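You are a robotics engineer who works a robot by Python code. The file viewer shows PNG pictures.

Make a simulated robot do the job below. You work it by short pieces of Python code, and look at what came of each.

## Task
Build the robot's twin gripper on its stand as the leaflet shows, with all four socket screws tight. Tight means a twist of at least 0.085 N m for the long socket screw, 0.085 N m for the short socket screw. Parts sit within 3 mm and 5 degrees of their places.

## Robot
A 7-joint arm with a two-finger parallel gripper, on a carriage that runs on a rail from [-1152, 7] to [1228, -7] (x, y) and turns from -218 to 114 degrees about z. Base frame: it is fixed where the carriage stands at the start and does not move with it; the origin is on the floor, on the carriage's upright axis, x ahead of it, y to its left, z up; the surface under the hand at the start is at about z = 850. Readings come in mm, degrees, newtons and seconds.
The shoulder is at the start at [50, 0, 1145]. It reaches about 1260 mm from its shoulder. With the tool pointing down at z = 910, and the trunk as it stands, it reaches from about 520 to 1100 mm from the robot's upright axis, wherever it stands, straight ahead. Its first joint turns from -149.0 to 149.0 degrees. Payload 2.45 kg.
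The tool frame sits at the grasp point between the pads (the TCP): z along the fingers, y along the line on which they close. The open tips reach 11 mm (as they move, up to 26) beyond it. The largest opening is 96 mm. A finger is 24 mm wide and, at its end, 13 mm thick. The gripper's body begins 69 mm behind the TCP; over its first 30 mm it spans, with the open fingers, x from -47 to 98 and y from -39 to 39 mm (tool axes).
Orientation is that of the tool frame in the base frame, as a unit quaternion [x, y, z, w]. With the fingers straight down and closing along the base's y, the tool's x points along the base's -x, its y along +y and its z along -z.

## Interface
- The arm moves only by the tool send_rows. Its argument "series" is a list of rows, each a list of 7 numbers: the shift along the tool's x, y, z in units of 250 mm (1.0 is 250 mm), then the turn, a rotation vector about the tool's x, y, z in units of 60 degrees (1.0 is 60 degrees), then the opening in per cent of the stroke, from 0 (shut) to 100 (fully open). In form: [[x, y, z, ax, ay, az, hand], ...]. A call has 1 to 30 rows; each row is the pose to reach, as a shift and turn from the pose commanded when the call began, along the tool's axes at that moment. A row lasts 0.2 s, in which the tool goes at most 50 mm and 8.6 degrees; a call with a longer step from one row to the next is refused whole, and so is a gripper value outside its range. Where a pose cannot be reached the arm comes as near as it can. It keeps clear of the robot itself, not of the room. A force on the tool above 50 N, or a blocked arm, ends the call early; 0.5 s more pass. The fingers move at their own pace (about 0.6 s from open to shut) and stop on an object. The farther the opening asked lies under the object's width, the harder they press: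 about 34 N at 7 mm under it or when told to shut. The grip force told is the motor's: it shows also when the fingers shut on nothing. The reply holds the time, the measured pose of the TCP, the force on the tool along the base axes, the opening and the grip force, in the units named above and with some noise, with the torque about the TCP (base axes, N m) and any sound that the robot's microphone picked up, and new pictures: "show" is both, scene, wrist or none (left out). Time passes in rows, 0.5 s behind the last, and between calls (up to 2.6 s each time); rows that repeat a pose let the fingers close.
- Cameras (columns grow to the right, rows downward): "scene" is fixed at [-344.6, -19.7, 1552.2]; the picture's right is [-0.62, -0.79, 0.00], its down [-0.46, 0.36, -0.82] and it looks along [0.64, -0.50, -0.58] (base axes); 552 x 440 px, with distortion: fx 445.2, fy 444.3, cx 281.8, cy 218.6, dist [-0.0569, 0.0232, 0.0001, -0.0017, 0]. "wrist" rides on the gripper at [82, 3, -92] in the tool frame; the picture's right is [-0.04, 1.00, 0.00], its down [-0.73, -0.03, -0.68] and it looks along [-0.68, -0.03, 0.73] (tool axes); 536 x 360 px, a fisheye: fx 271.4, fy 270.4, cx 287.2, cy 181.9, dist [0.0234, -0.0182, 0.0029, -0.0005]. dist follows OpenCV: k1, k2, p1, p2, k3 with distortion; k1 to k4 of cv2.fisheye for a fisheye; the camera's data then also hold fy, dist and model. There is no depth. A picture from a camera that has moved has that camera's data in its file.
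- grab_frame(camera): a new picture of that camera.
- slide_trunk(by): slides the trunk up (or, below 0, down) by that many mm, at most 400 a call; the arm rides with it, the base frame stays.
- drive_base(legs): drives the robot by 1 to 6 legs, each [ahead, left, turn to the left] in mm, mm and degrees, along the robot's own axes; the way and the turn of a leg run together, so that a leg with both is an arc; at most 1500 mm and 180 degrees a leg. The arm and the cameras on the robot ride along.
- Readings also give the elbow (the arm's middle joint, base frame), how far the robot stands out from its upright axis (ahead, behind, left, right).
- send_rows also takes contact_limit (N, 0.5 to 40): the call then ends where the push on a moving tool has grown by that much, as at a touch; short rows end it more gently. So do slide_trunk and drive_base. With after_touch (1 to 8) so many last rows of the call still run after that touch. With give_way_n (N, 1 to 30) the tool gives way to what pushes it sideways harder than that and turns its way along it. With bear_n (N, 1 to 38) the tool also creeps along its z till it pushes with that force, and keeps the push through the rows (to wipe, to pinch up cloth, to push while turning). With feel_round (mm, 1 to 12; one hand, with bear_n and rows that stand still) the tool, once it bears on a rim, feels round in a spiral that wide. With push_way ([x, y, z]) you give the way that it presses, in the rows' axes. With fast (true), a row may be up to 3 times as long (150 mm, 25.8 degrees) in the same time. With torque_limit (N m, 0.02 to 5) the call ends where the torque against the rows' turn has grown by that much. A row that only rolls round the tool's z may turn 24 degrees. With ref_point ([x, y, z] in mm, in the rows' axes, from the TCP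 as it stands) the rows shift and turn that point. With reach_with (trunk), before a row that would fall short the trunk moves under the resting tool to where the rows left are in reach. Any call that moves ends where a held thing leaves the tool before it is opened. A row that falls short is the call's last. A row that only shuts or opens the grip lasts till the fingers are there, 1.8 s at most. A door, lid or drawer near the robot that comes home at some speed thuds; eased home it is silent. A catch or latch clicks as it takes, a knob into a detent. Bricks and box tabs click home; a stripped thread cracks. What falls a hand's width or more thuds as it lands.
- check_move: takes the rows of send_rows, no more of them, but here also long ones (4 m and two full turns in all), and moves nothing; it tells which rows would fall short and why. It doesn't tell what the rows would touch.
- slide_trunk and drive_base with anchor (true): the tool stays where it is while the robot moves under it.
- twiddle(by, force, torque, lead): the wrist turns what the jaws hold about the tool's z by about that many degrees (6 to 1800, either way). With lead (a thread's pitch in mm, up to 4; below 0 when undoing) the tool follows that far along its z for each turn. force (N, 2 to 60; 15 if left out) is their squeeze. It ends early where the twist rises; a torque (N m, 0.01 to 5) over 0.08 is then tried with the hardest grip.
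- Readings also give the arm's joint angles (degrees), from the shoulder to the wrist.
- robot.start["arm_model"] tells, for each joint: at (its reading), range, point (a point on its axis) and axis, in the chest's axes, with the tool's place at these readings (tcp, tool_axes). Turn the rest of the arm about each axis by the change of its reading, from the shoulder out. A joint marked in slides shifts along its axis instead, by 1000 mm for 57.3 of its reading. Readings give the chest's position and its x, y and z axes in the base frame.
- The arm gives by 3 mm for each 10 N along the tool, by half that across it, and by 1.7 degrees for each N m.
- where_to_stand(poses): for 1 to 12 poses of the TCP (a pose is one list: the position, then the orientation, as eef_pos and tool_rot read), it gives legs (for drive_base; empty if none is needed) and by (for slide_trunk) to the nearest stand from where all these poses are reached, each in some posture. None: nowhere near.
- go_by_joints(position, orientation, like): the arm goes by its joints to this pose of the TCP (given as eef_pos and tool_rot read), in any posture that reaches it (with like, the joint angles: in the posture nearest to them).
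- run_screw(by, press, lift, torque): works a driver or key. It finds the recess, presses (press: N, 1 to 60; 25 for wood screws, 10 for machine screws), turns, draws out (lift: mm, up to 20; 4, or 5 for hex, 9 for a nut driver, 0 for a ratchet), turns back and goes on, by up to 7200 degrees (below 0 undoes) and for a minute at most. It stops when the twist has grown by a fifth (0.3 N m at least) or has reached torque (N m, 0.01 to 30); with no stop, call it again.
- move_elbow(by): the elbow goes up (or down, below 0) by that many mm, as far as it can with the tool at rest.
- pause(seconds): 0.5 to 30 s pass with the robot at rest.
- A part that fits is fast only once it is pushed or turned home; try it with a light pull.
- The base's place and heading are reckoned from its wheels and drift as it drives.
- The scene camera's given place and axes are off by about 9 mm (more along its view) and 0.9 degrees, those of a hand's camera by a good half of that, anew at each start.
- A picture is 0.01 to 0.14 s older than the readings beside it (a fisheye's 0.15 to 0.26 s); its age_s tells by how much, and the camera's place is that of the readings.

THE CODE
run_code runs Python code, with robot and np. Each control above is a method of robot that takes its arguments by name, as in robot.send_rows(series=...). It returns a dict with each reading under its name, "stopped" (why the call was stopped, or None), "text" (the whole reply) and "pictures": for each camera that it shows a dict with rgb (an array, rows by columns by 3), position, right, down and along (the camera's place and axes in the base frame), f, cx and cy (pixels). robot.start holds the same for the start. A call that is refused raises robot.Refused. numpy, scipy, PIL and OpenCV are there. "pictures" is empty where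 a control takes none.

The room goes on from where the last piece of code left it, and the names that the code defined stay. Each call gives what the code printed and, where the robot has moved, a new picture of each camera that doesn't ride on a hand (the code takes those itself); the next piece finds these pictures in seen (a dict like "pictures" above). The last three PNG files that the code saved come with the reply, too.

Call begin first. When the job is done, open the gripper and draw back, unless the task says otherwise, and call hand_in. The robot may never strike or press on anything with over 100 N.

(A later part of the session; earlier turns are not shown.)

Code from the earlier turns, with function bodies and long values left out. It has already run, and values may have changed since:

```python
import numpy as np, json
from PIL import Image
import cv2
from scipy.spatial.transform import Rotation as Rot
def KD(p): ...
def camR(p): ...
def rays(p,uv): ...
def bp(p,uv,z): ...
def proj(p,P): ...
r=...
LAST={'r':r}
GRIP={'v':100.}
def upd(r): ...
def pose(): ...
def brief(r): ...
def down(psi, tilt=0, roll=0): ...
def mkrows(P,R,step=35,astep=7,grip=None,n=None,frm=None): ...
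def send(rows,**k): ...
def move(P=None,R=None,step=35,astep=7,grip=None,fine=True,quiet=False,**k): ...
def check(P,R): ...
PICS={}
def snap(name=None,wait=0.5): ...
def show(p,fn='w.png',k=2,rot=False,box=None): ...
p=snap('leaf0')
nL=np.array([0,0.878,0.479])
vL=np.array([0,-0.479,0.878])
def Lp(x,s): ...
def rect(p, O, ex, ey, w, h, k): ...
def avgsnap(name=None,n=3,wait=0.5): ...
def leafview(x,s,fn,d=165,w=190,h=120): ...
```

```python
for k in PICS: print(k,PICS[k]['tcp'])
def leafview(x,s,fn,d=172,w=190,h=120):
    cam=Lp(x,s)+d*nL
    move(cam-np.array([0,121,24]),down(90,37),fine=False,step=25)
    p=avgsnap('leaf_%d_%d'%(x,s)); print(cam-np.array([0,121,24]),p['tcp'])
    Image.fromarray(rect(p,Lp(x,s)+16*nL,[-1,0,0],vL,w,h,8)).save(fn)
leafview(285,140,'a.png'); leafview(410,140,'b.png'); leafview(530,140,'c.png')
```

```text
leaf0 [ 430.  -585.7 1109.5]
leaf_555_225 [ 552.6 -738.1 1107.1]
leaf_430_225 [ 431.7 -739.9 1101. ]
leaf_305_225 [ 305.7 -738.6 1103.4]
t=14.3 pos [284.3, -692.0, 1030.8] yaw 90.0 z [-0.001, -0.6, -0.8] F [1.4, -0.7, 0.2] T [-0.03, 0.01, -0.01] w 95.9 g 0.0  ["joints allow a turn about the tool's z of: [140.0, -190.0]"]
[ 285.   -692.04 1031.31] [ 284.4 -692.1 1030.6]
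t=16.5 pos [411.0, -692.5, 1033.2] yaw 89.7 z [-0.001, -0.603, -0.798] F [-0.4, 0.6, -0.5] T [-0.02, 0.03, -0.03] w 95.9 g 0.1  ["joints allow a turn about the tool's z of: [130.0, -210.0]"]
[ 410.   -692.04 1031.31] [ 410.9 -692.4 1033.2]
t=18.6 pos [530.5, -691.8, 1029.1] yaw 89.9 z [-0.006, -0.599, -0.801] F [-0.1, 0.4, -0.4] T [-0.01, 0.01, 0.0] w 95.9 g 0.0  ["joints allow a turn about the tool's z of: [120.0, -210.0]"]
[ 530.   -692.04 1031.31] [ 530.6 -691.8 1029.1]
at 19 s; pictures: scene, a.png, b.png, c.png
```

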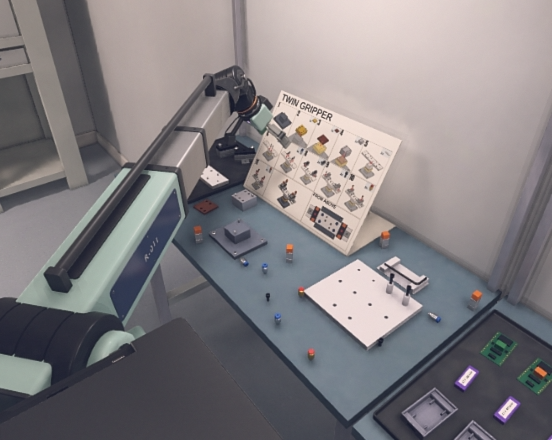

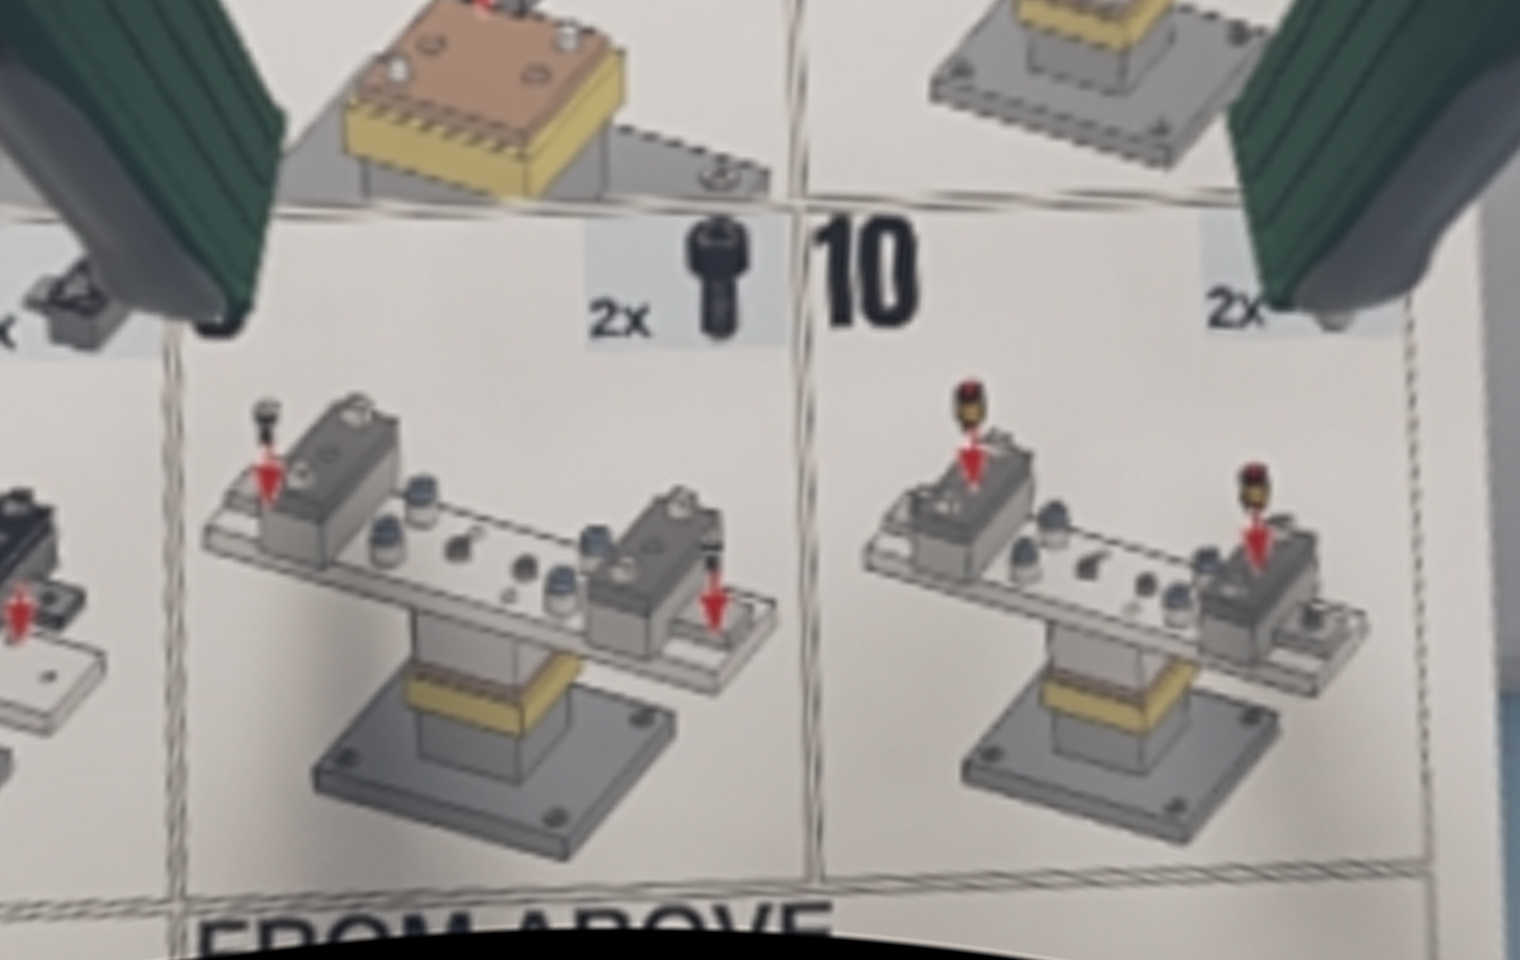

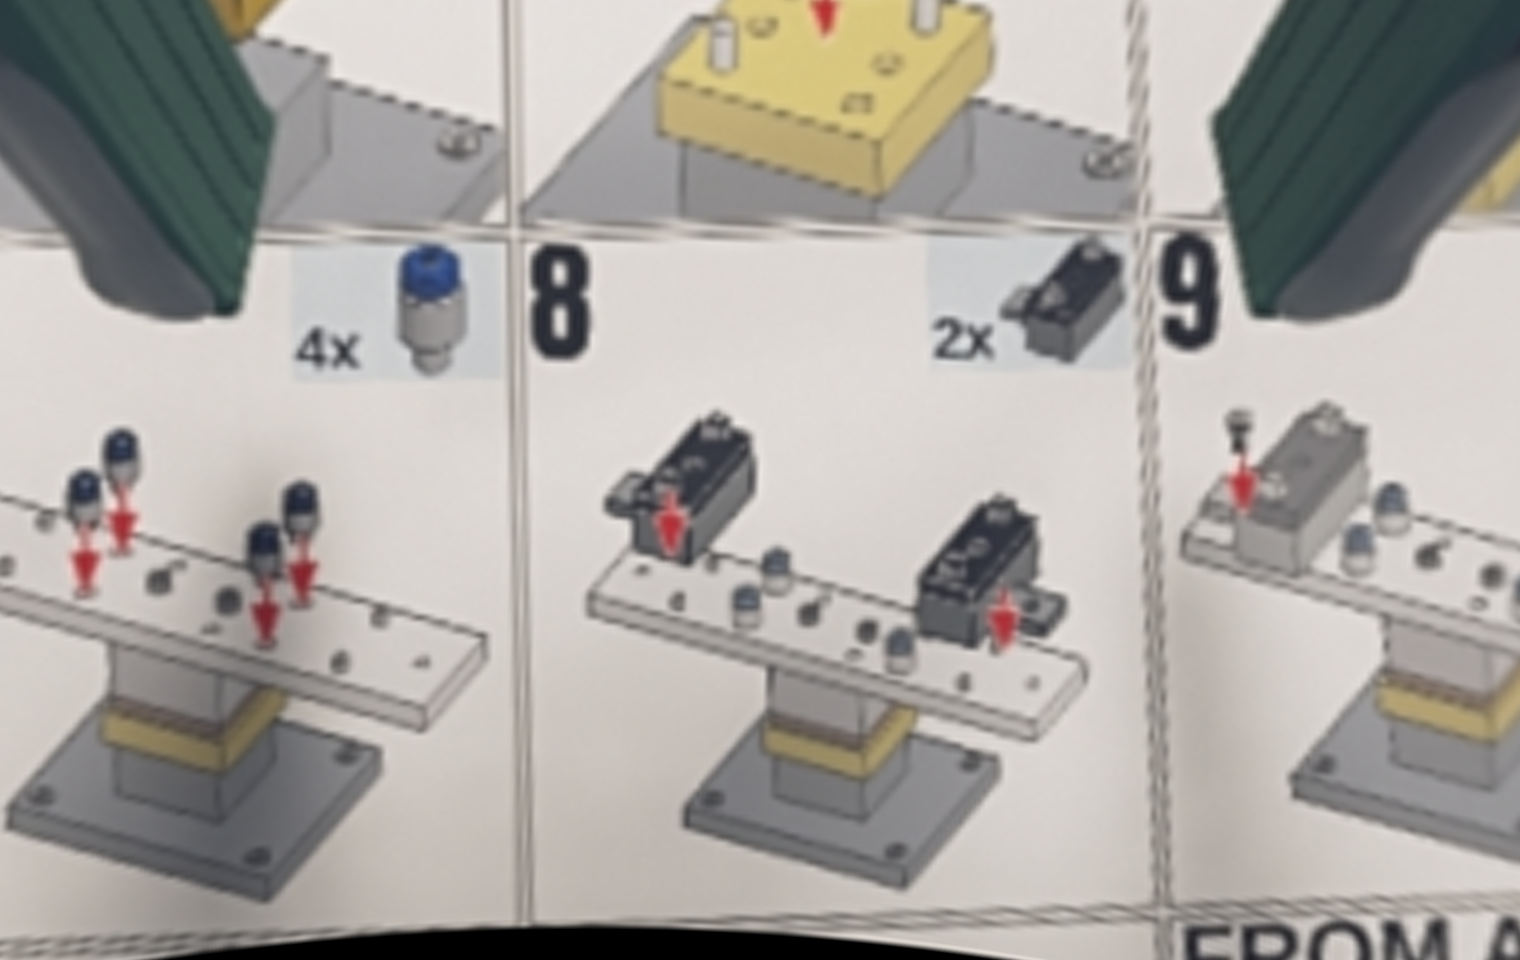

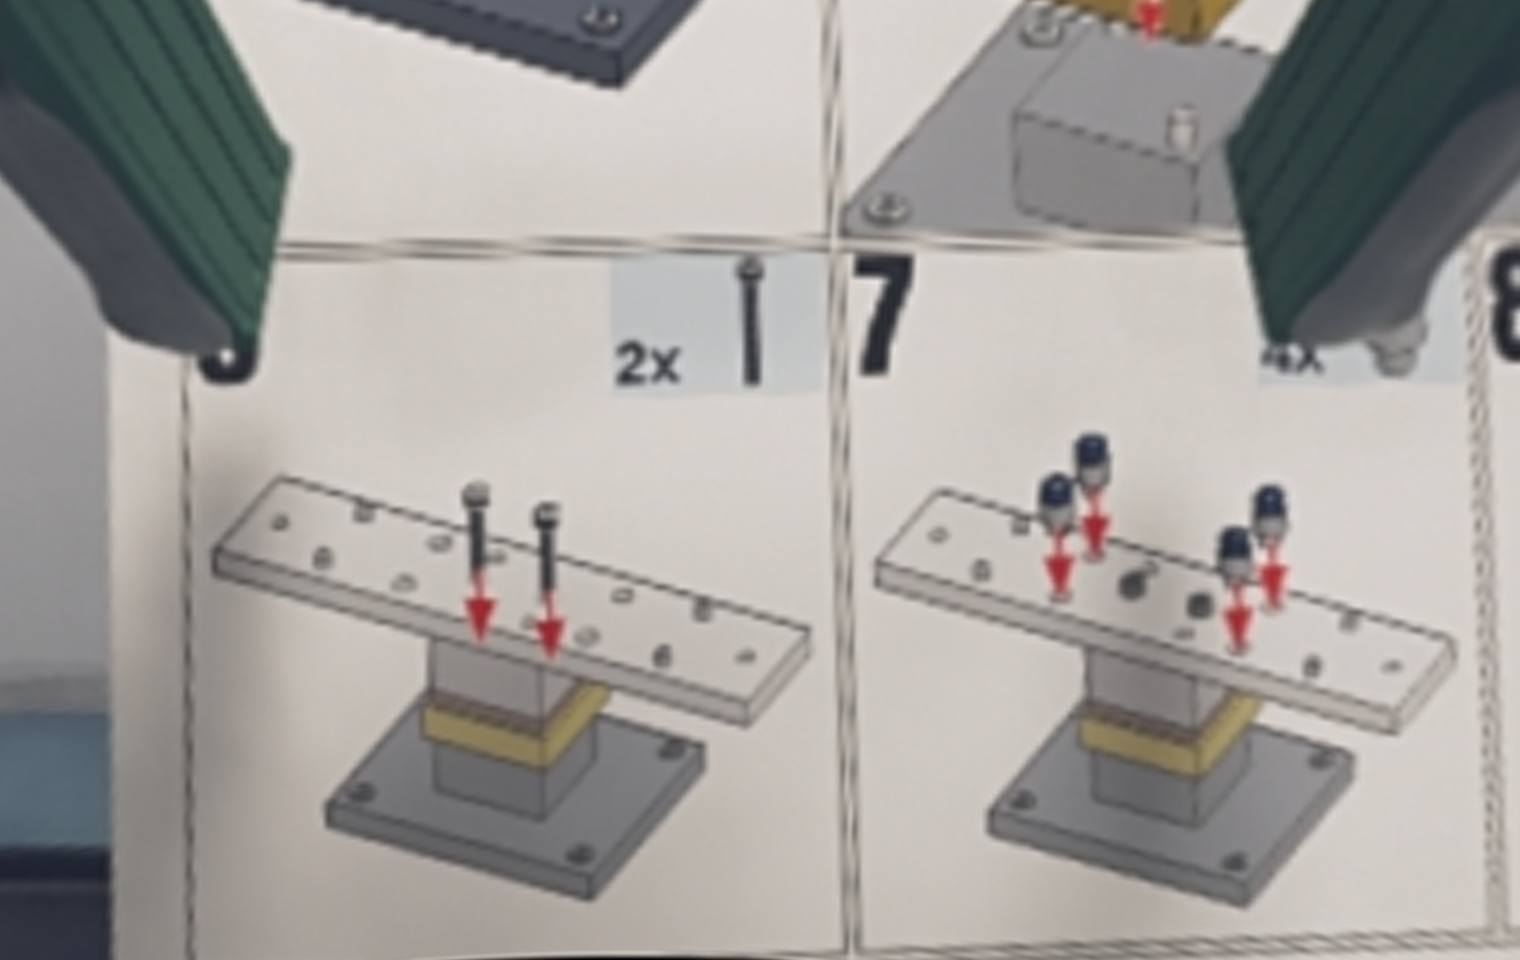

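```python
leafview(530,58,'a.png',d=175); leafview(435,58,'b.png',d=175); leafview(300,58,'c.png',d=175)
```

```text
t=20.4 pos [529.6, -650.1, 959.5] yaw 90.2 z [0.005, -0.604, -0.797] F [-0.8, -0.7, -0.1] T [-0.01, 0.01, 0.02] w 95.9 g 0.0  ["joints allow a turn about the tool's z of: [120.0, -220.0]"]
[ 530.   -650.13  960.75] [ 529.8 -649.9  959.5]
t=22.2 pos [435.5, -649.8, 960.1] yaw 90.0 z [-0.001, -0.597, -0.802] F [-0.1, 0.8, -0.5] T [-0.03, 0.01, -0.02] w 95.9 g 0.2  ["joints allow a turn about the tool's z of: [130.0, -210.0]"]
[ 435.   -650.13  960.75] [ 435.4 -649.9  960.2]
t=24.5 pos [299.4, -651.1, 962.7] yaw 89.9 z [-0.0, -0.608, -0.794] F [0.3, 0.8, 0.1] T [-0.01, 0.01, -0.01] w 95.9 g 0.0  ["joints allow a turn about the tool's z of: [140.0, -200.0]"]
[ 300.   -650.13  960.75] [ 299.3 -651.1  962.7]
at 25 s; pictures: scene, a.png, b.png, c.png
```

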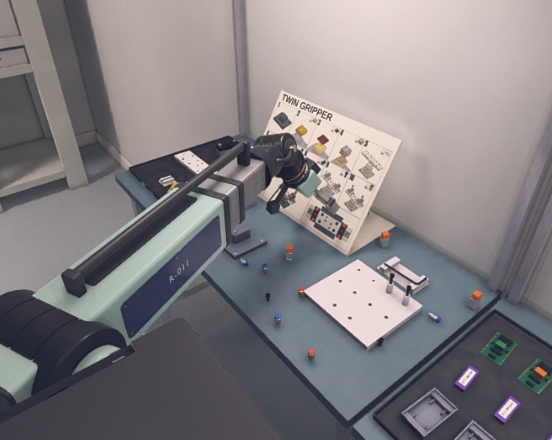

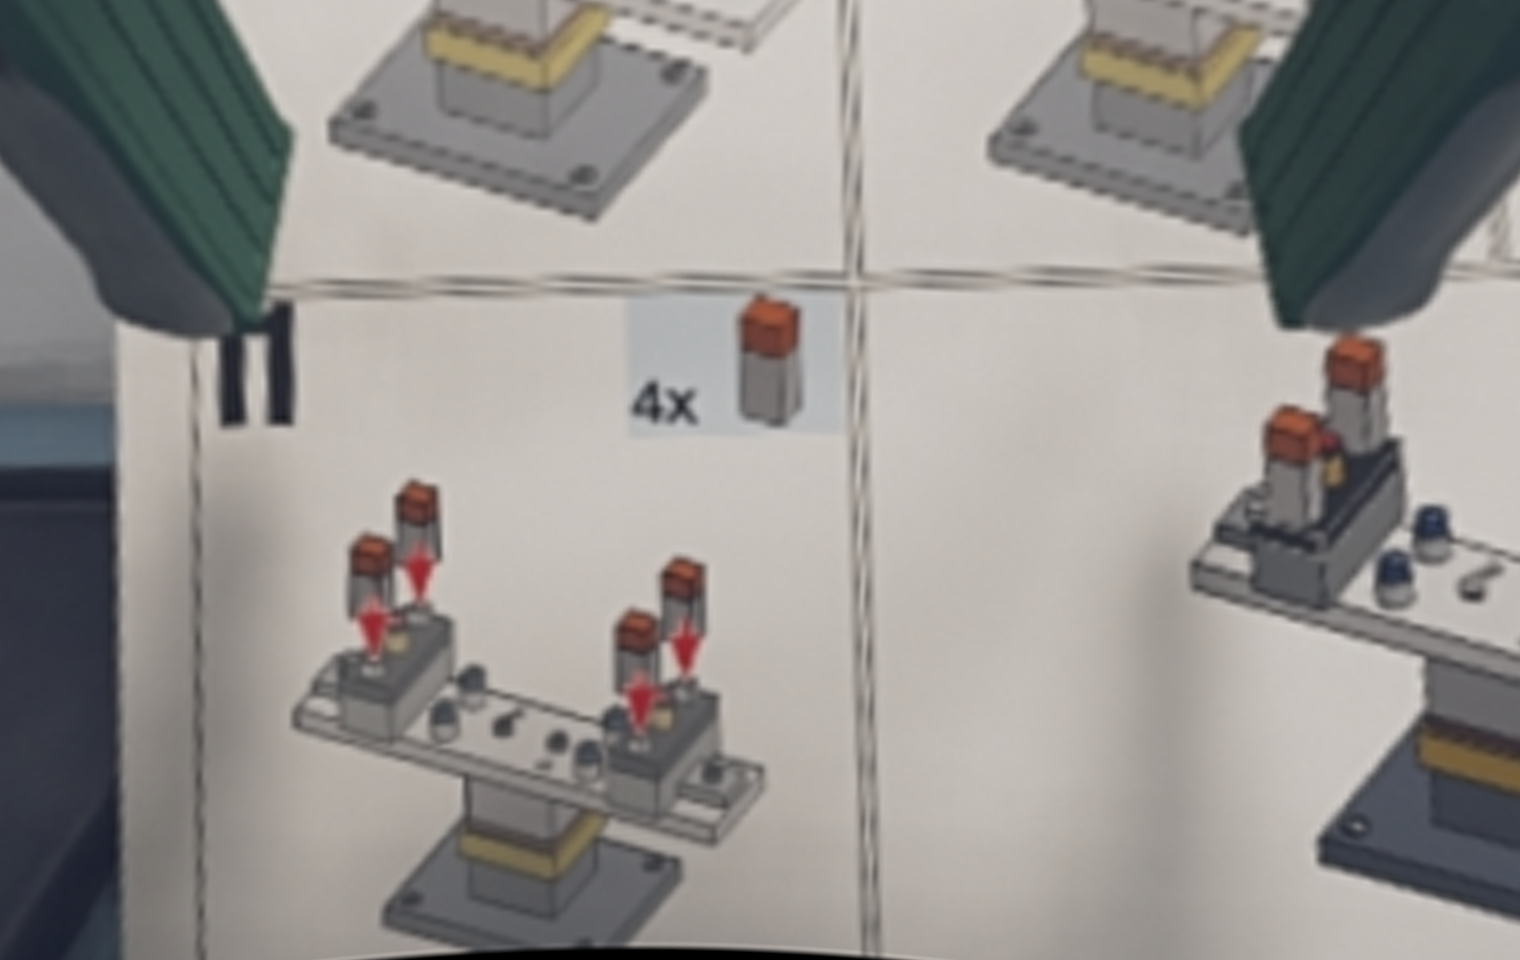

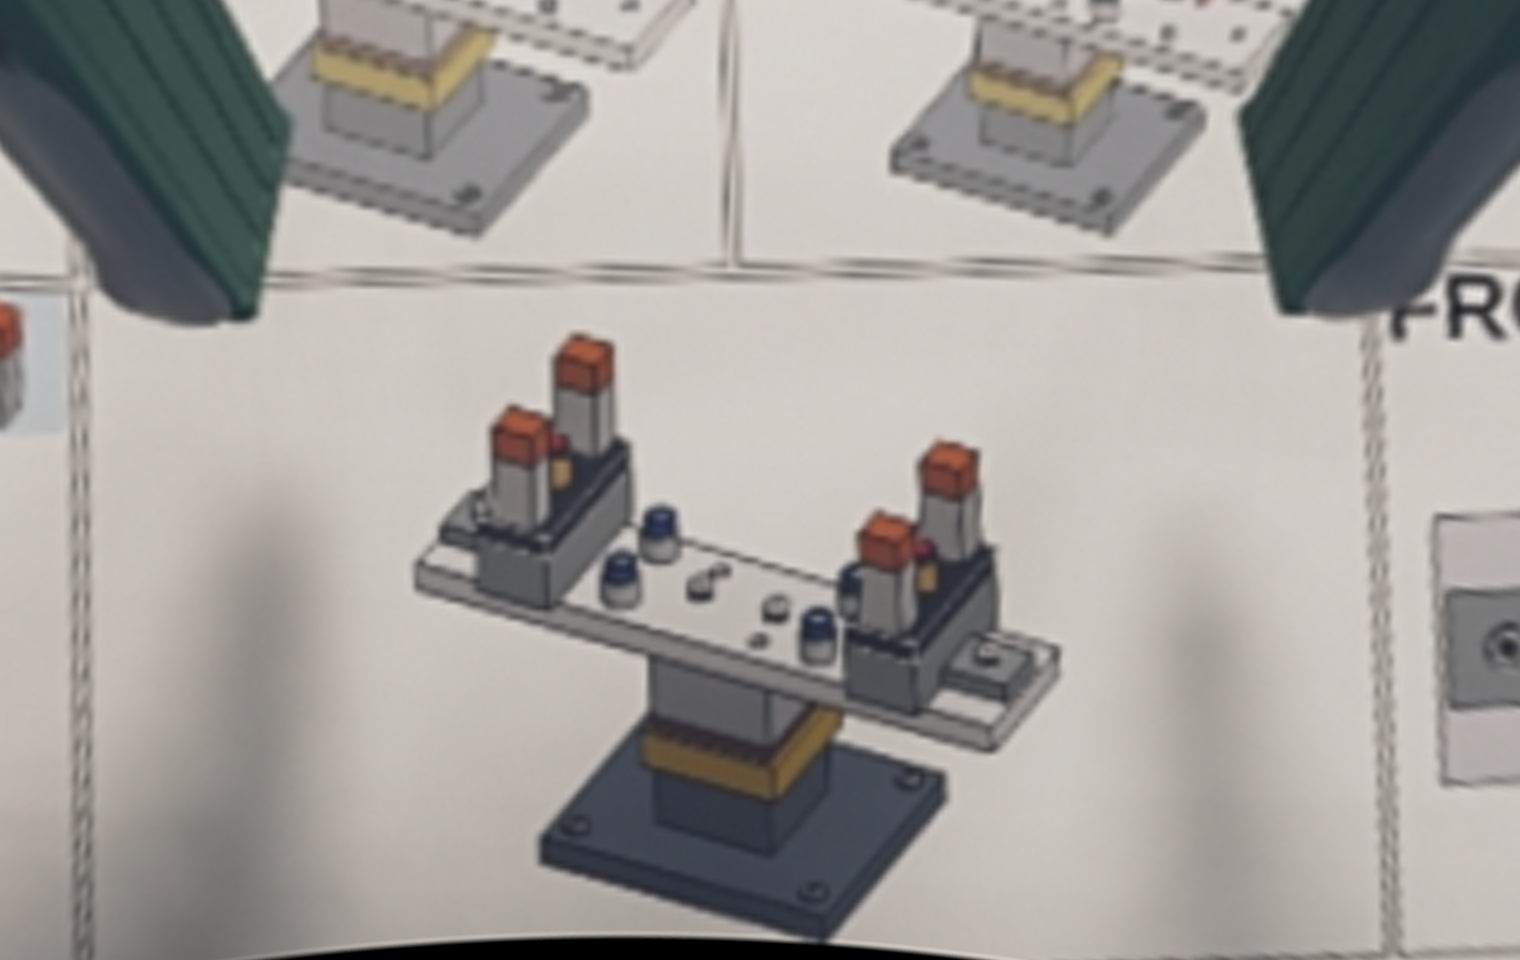

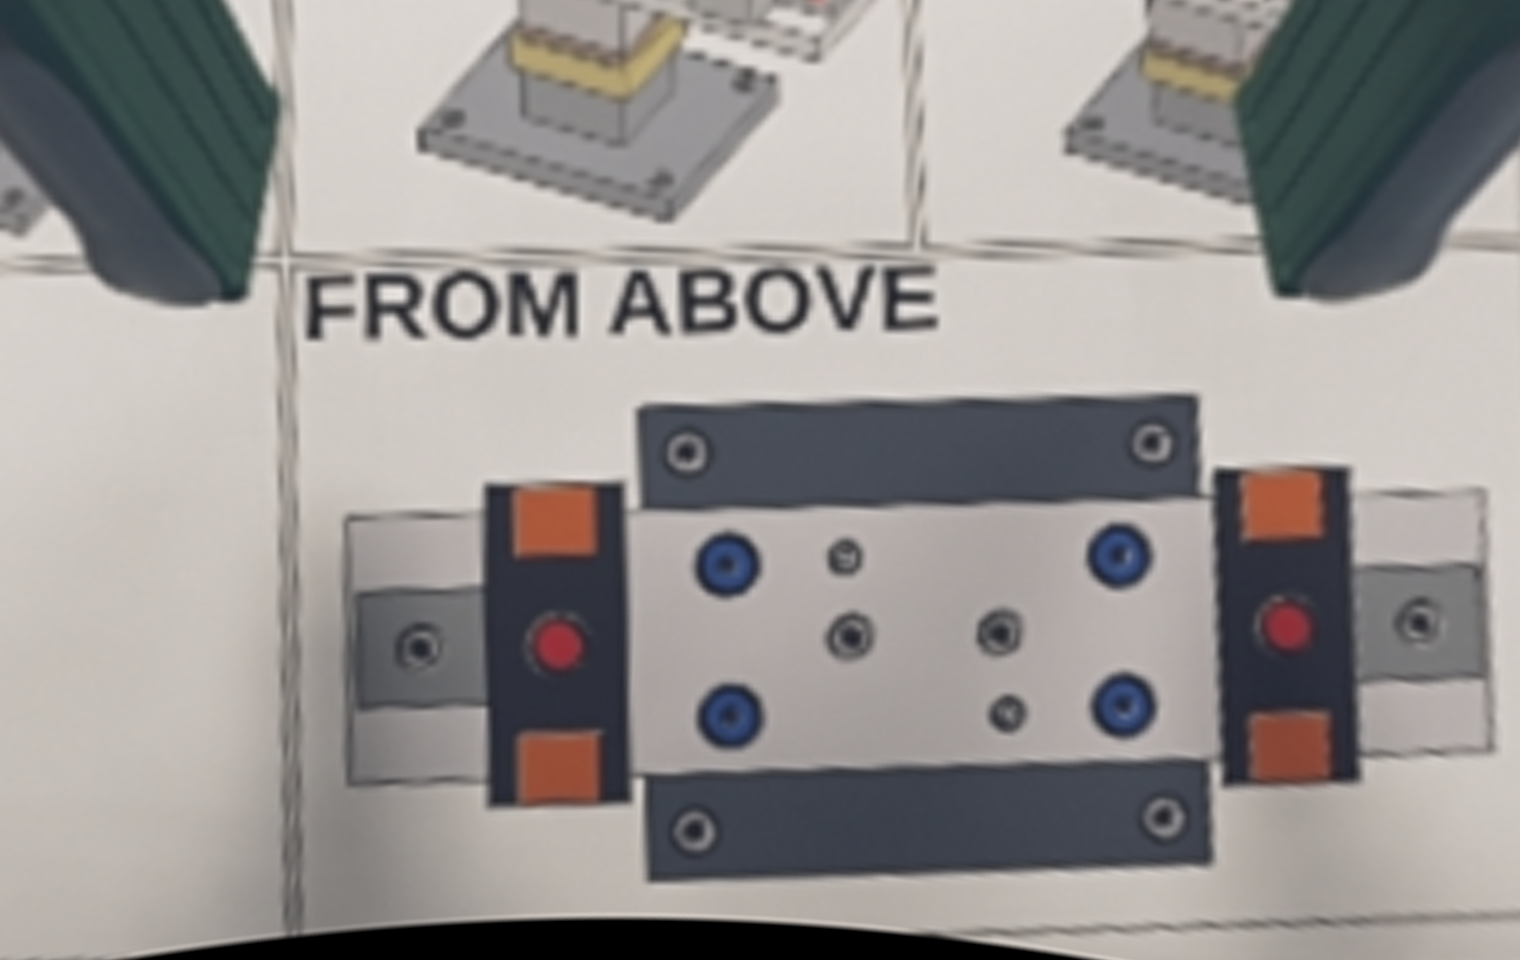

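```python
move([300,-600,1020],down(90,10),fine=False)
def camview(name,target,psi=90,tilt=-15,dist=230,off=17,fine=False,z=850):
    # put target 'off' degrees above the picture's centre, at that distance
    R=down(psi,tilt); a=np.radians(43-off); d=R.apply([-np.sin(a),0,np.cos(a)])
    T=np.array([target[0],target[1],z if len(target)<3 else target[2]],float)
    P=T-d*dist-R.apply([82,3,-92])
    move(P,R,fine=fine,quiet=True); p=avgsnap(name); print(name,p['tcp']); return p
p=camview('sv_stand',(440,-500),dist=270); show(p,'a.png',3,True)
p=camview('sv_mid',(260,-490),dist=300,tilt=-5); show(p,'b.png',3,True)
p=camview('sv_white',(70,-620),dist=290); show(p,'c.png',3,True)
```

```text
t=26.3 pos [299.6, -599.6, 1020.5] yaw 90.3 z [-0.004, -0.171, -0.985] F [-0.3, 0.7, -1.0] T [0.02, -0.02, 0.01] w 95.9 g 0.0  ["joints allow a turn about the tool's z of: [140.0, -190.0]"]
sv_stand [ 437.8 -504.1 1005.4]
sv_mid [ 257.7 -455.  1032.1]
sv_white [  69.1 -621.6 1021.5]
at 33 s; pictures: scene, a.png, b.png, c.png
```

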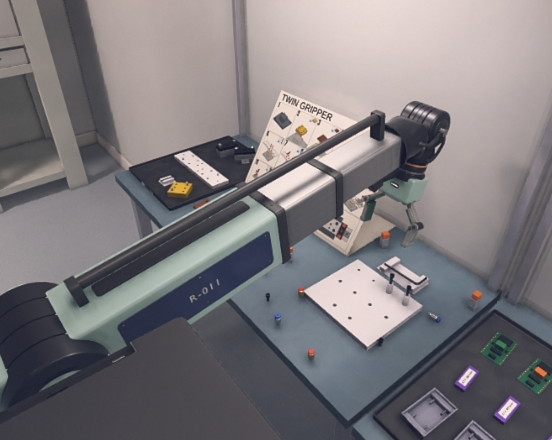

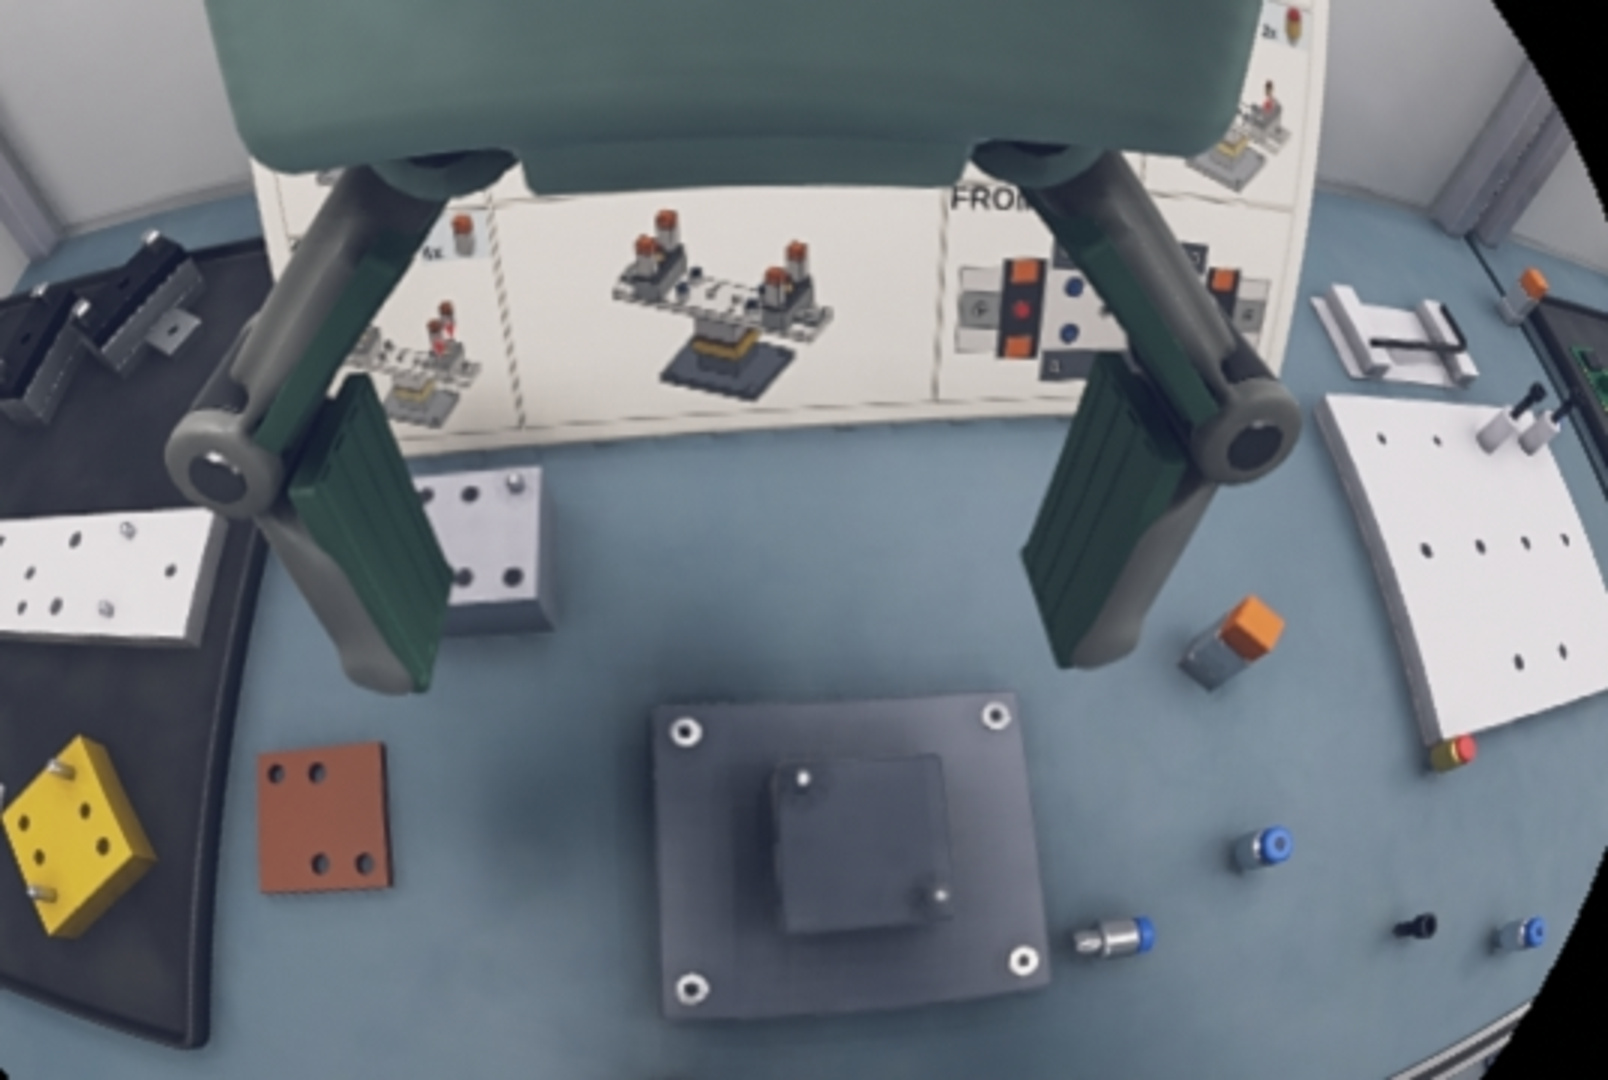

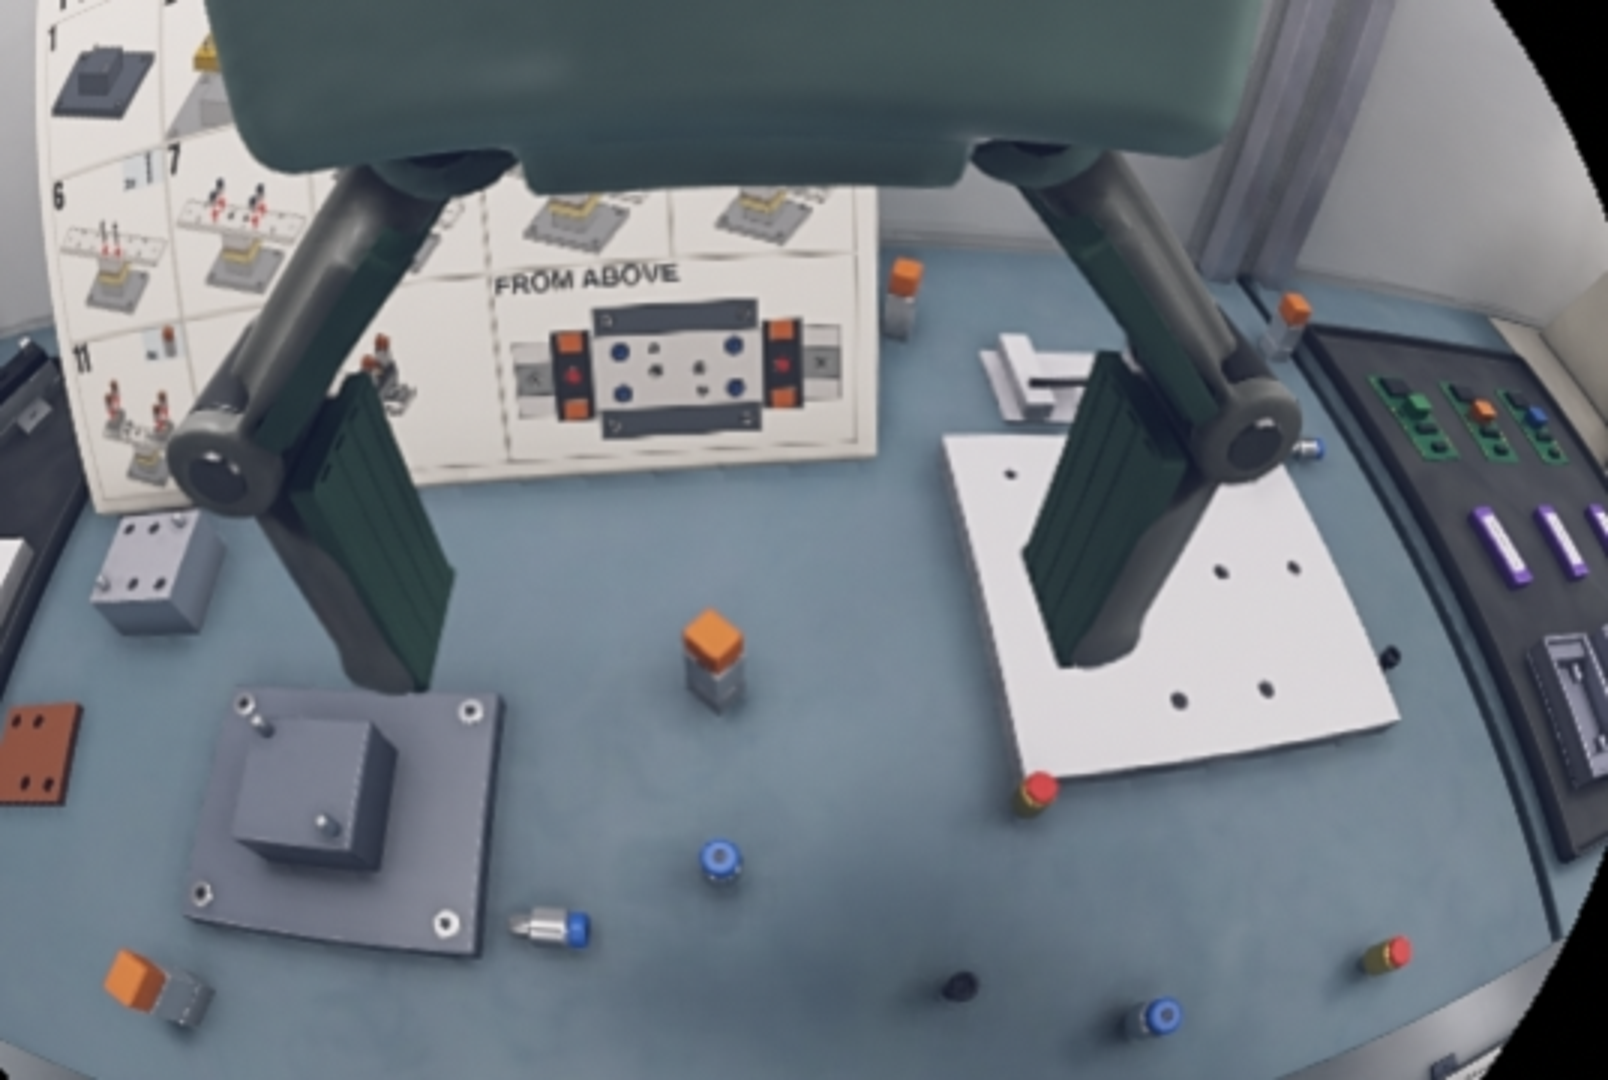

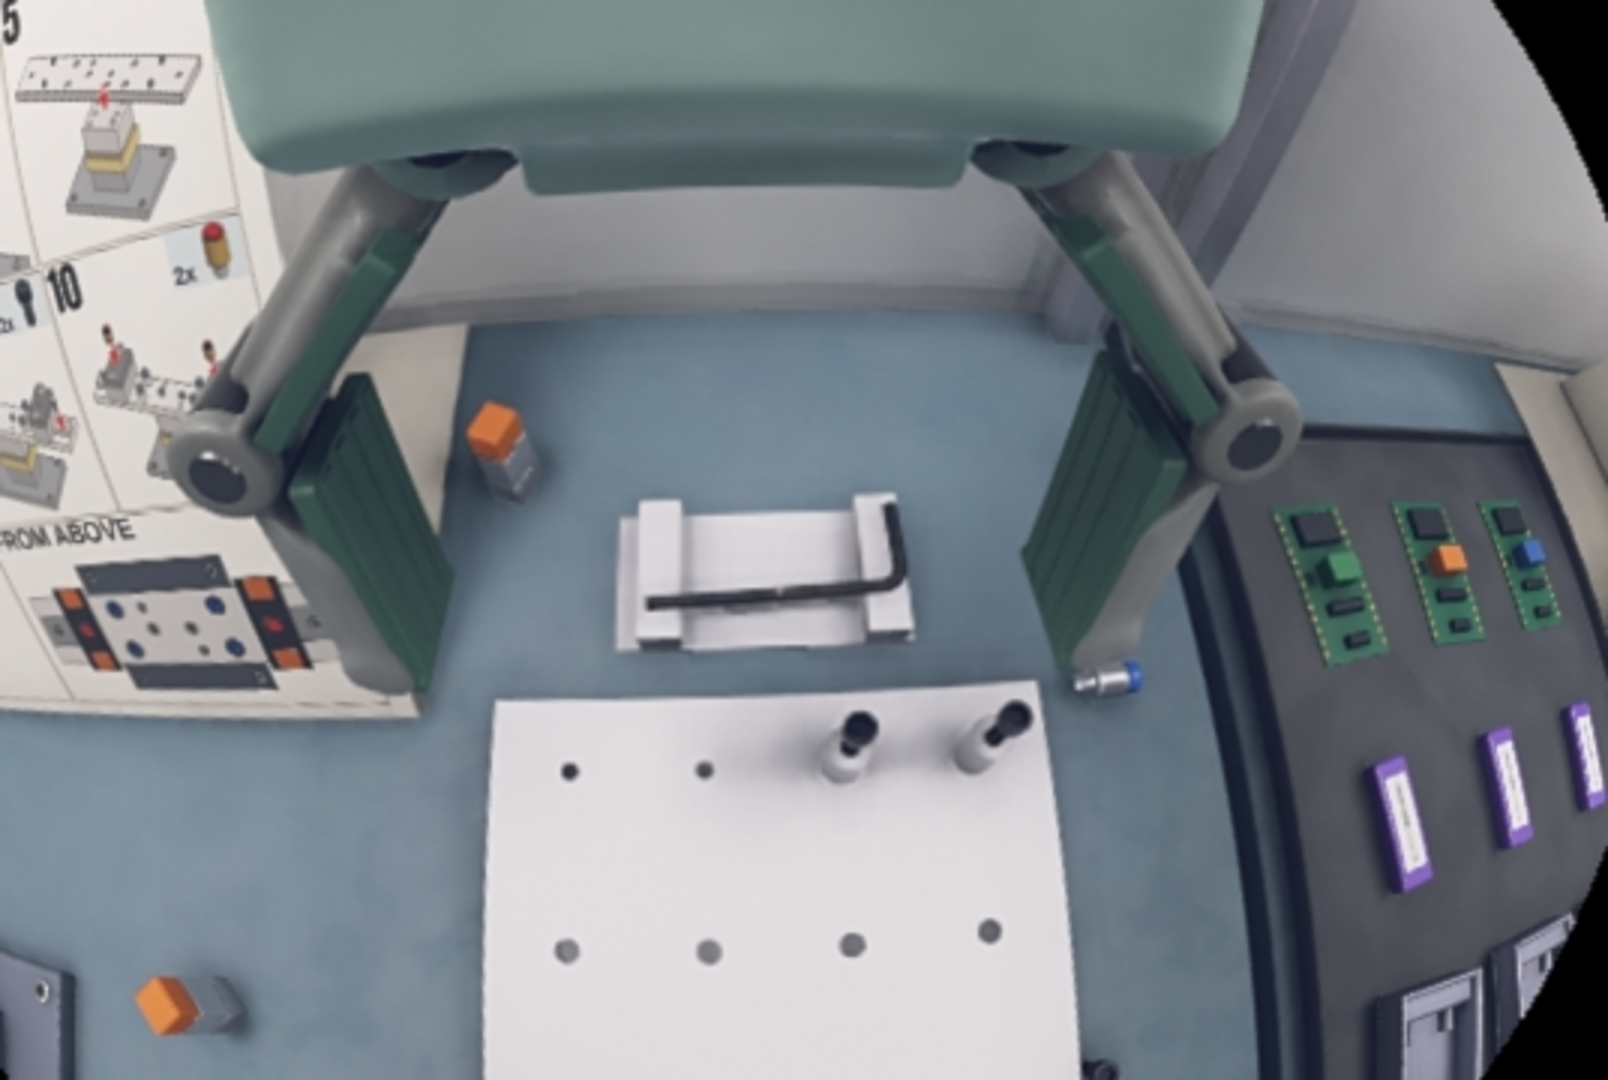

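```python
views=[(90,-15,215,15),(90,0,230,12),(135,0,215,17),(135,-18,270,20),(180,-15,215,12),(180,0,270,17),(225,-10,230,15),(160,10,250,8),(60,-20,260,8),(45,0,215,17),(0,-15,215,15),(0,0,260,12),(-45,-10,240,15),(20,10,260,10),(90,-8,330,18)]
for i,(ps,ti,di,of) in enumerate(views):
    R=down(ps,ti); a=np.radians(43-of); d=R.apply([-np.sin(a),0,np.cos(a)]); P=np.array([75,-575,860])-d*di-R.apply([82,3,-92])
    W=P-R.apply([0,0,217]); print(i,P,'wrist dist',np.linalg.norm(W-[50,0,1144]).round())
```

```text
0 [  72.   -582.03  959.4 ] wrist dist 639.0
1 [  72.   -538.54  965.15] wrist dist 540.0
2 [  64.22 -568.46  961.24] wrist dist 570.0
3 [  91.28 -595.52 1016.14] wrist dist 654.0
4 [  71.13 -578.    956.58] wrist dist 584.0
5 [  38.64 -578.   1010.67] wrist dist 584.0
6 [  72.67 -581.57  973.9 ] wrist dist 559.0
7 [  -1.25 -550.44  960.41] wrist dist 545.0
8 [  83.25 -554.7   996.64] wrist dist 622.0
9 [  81.54 -564.22  961.24] wrist dist 566.0
10 [  67.97 -572.    959.4 ] wrist dist 574.0
11 [ 126.91 -572.    990.86] wrist dist 581.0
12 [  83.76 -579.52  983.41] wrist dist 555.0
13 [ 149.7  -544.62  973.79] wrist dist 550.0
14 [  72.   -546.92 1073.06] wrist dist 595.0
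at 33 s; pictures: none, as the robot has not moved
```

```python
for i,(ps,ti,di,of) in enumerate(views):
    p=camview('cal%d'%i,(75,-575,860),psi=ps,tilt=ti,dist=di,off=of)
    if LAST['r']['stopped']: break
def mosaic(ims,nc,fn):
    h,w=ims[0].shape[:2]; nr=-(-len(ims)//nc); M=np.zeros((nr*h,nc*w,3),np.uint8)
    for i,im in enumerate(ims): M[i//nc*h:i//nc*h+h,i%nc*w:i%nc*w+w]=im
    Image.fromarray(M).save(fn)
mosaic([PICS['cal%d'%i]['rgb'] for i in range(15)],3,'a.png')
```

```text
cal0 [  69.  -580.9  961.6]
cal1 [  72.7 -540.   965.2]
cal2 [  63.4 -568.2  960.7]
cal3 [  92.1 -594.9 1015.7]
cal4 [  70.7 -576.9  956.3]
cal5 [  39.5 -580.6 1010.8]
cal6 [  71.1 -580.4  973.7]
cal7 [  -1.9 -549.9  960.5]
cal8 [  84.8 -555.9  997.7]
cal9 [  80.6 -564.9  961. ]
cal10 [  69.3 -570.7  959. ]
cal11 [ 126.3 -574.3  991.5]
cal12 [  82.5 -576.3  982.6]
cal13 [ 150.4 -545.2  974.2]
cal14 [  72.8 -547.2 1073.4]
at 69 s; pictures: scene, a.png
```

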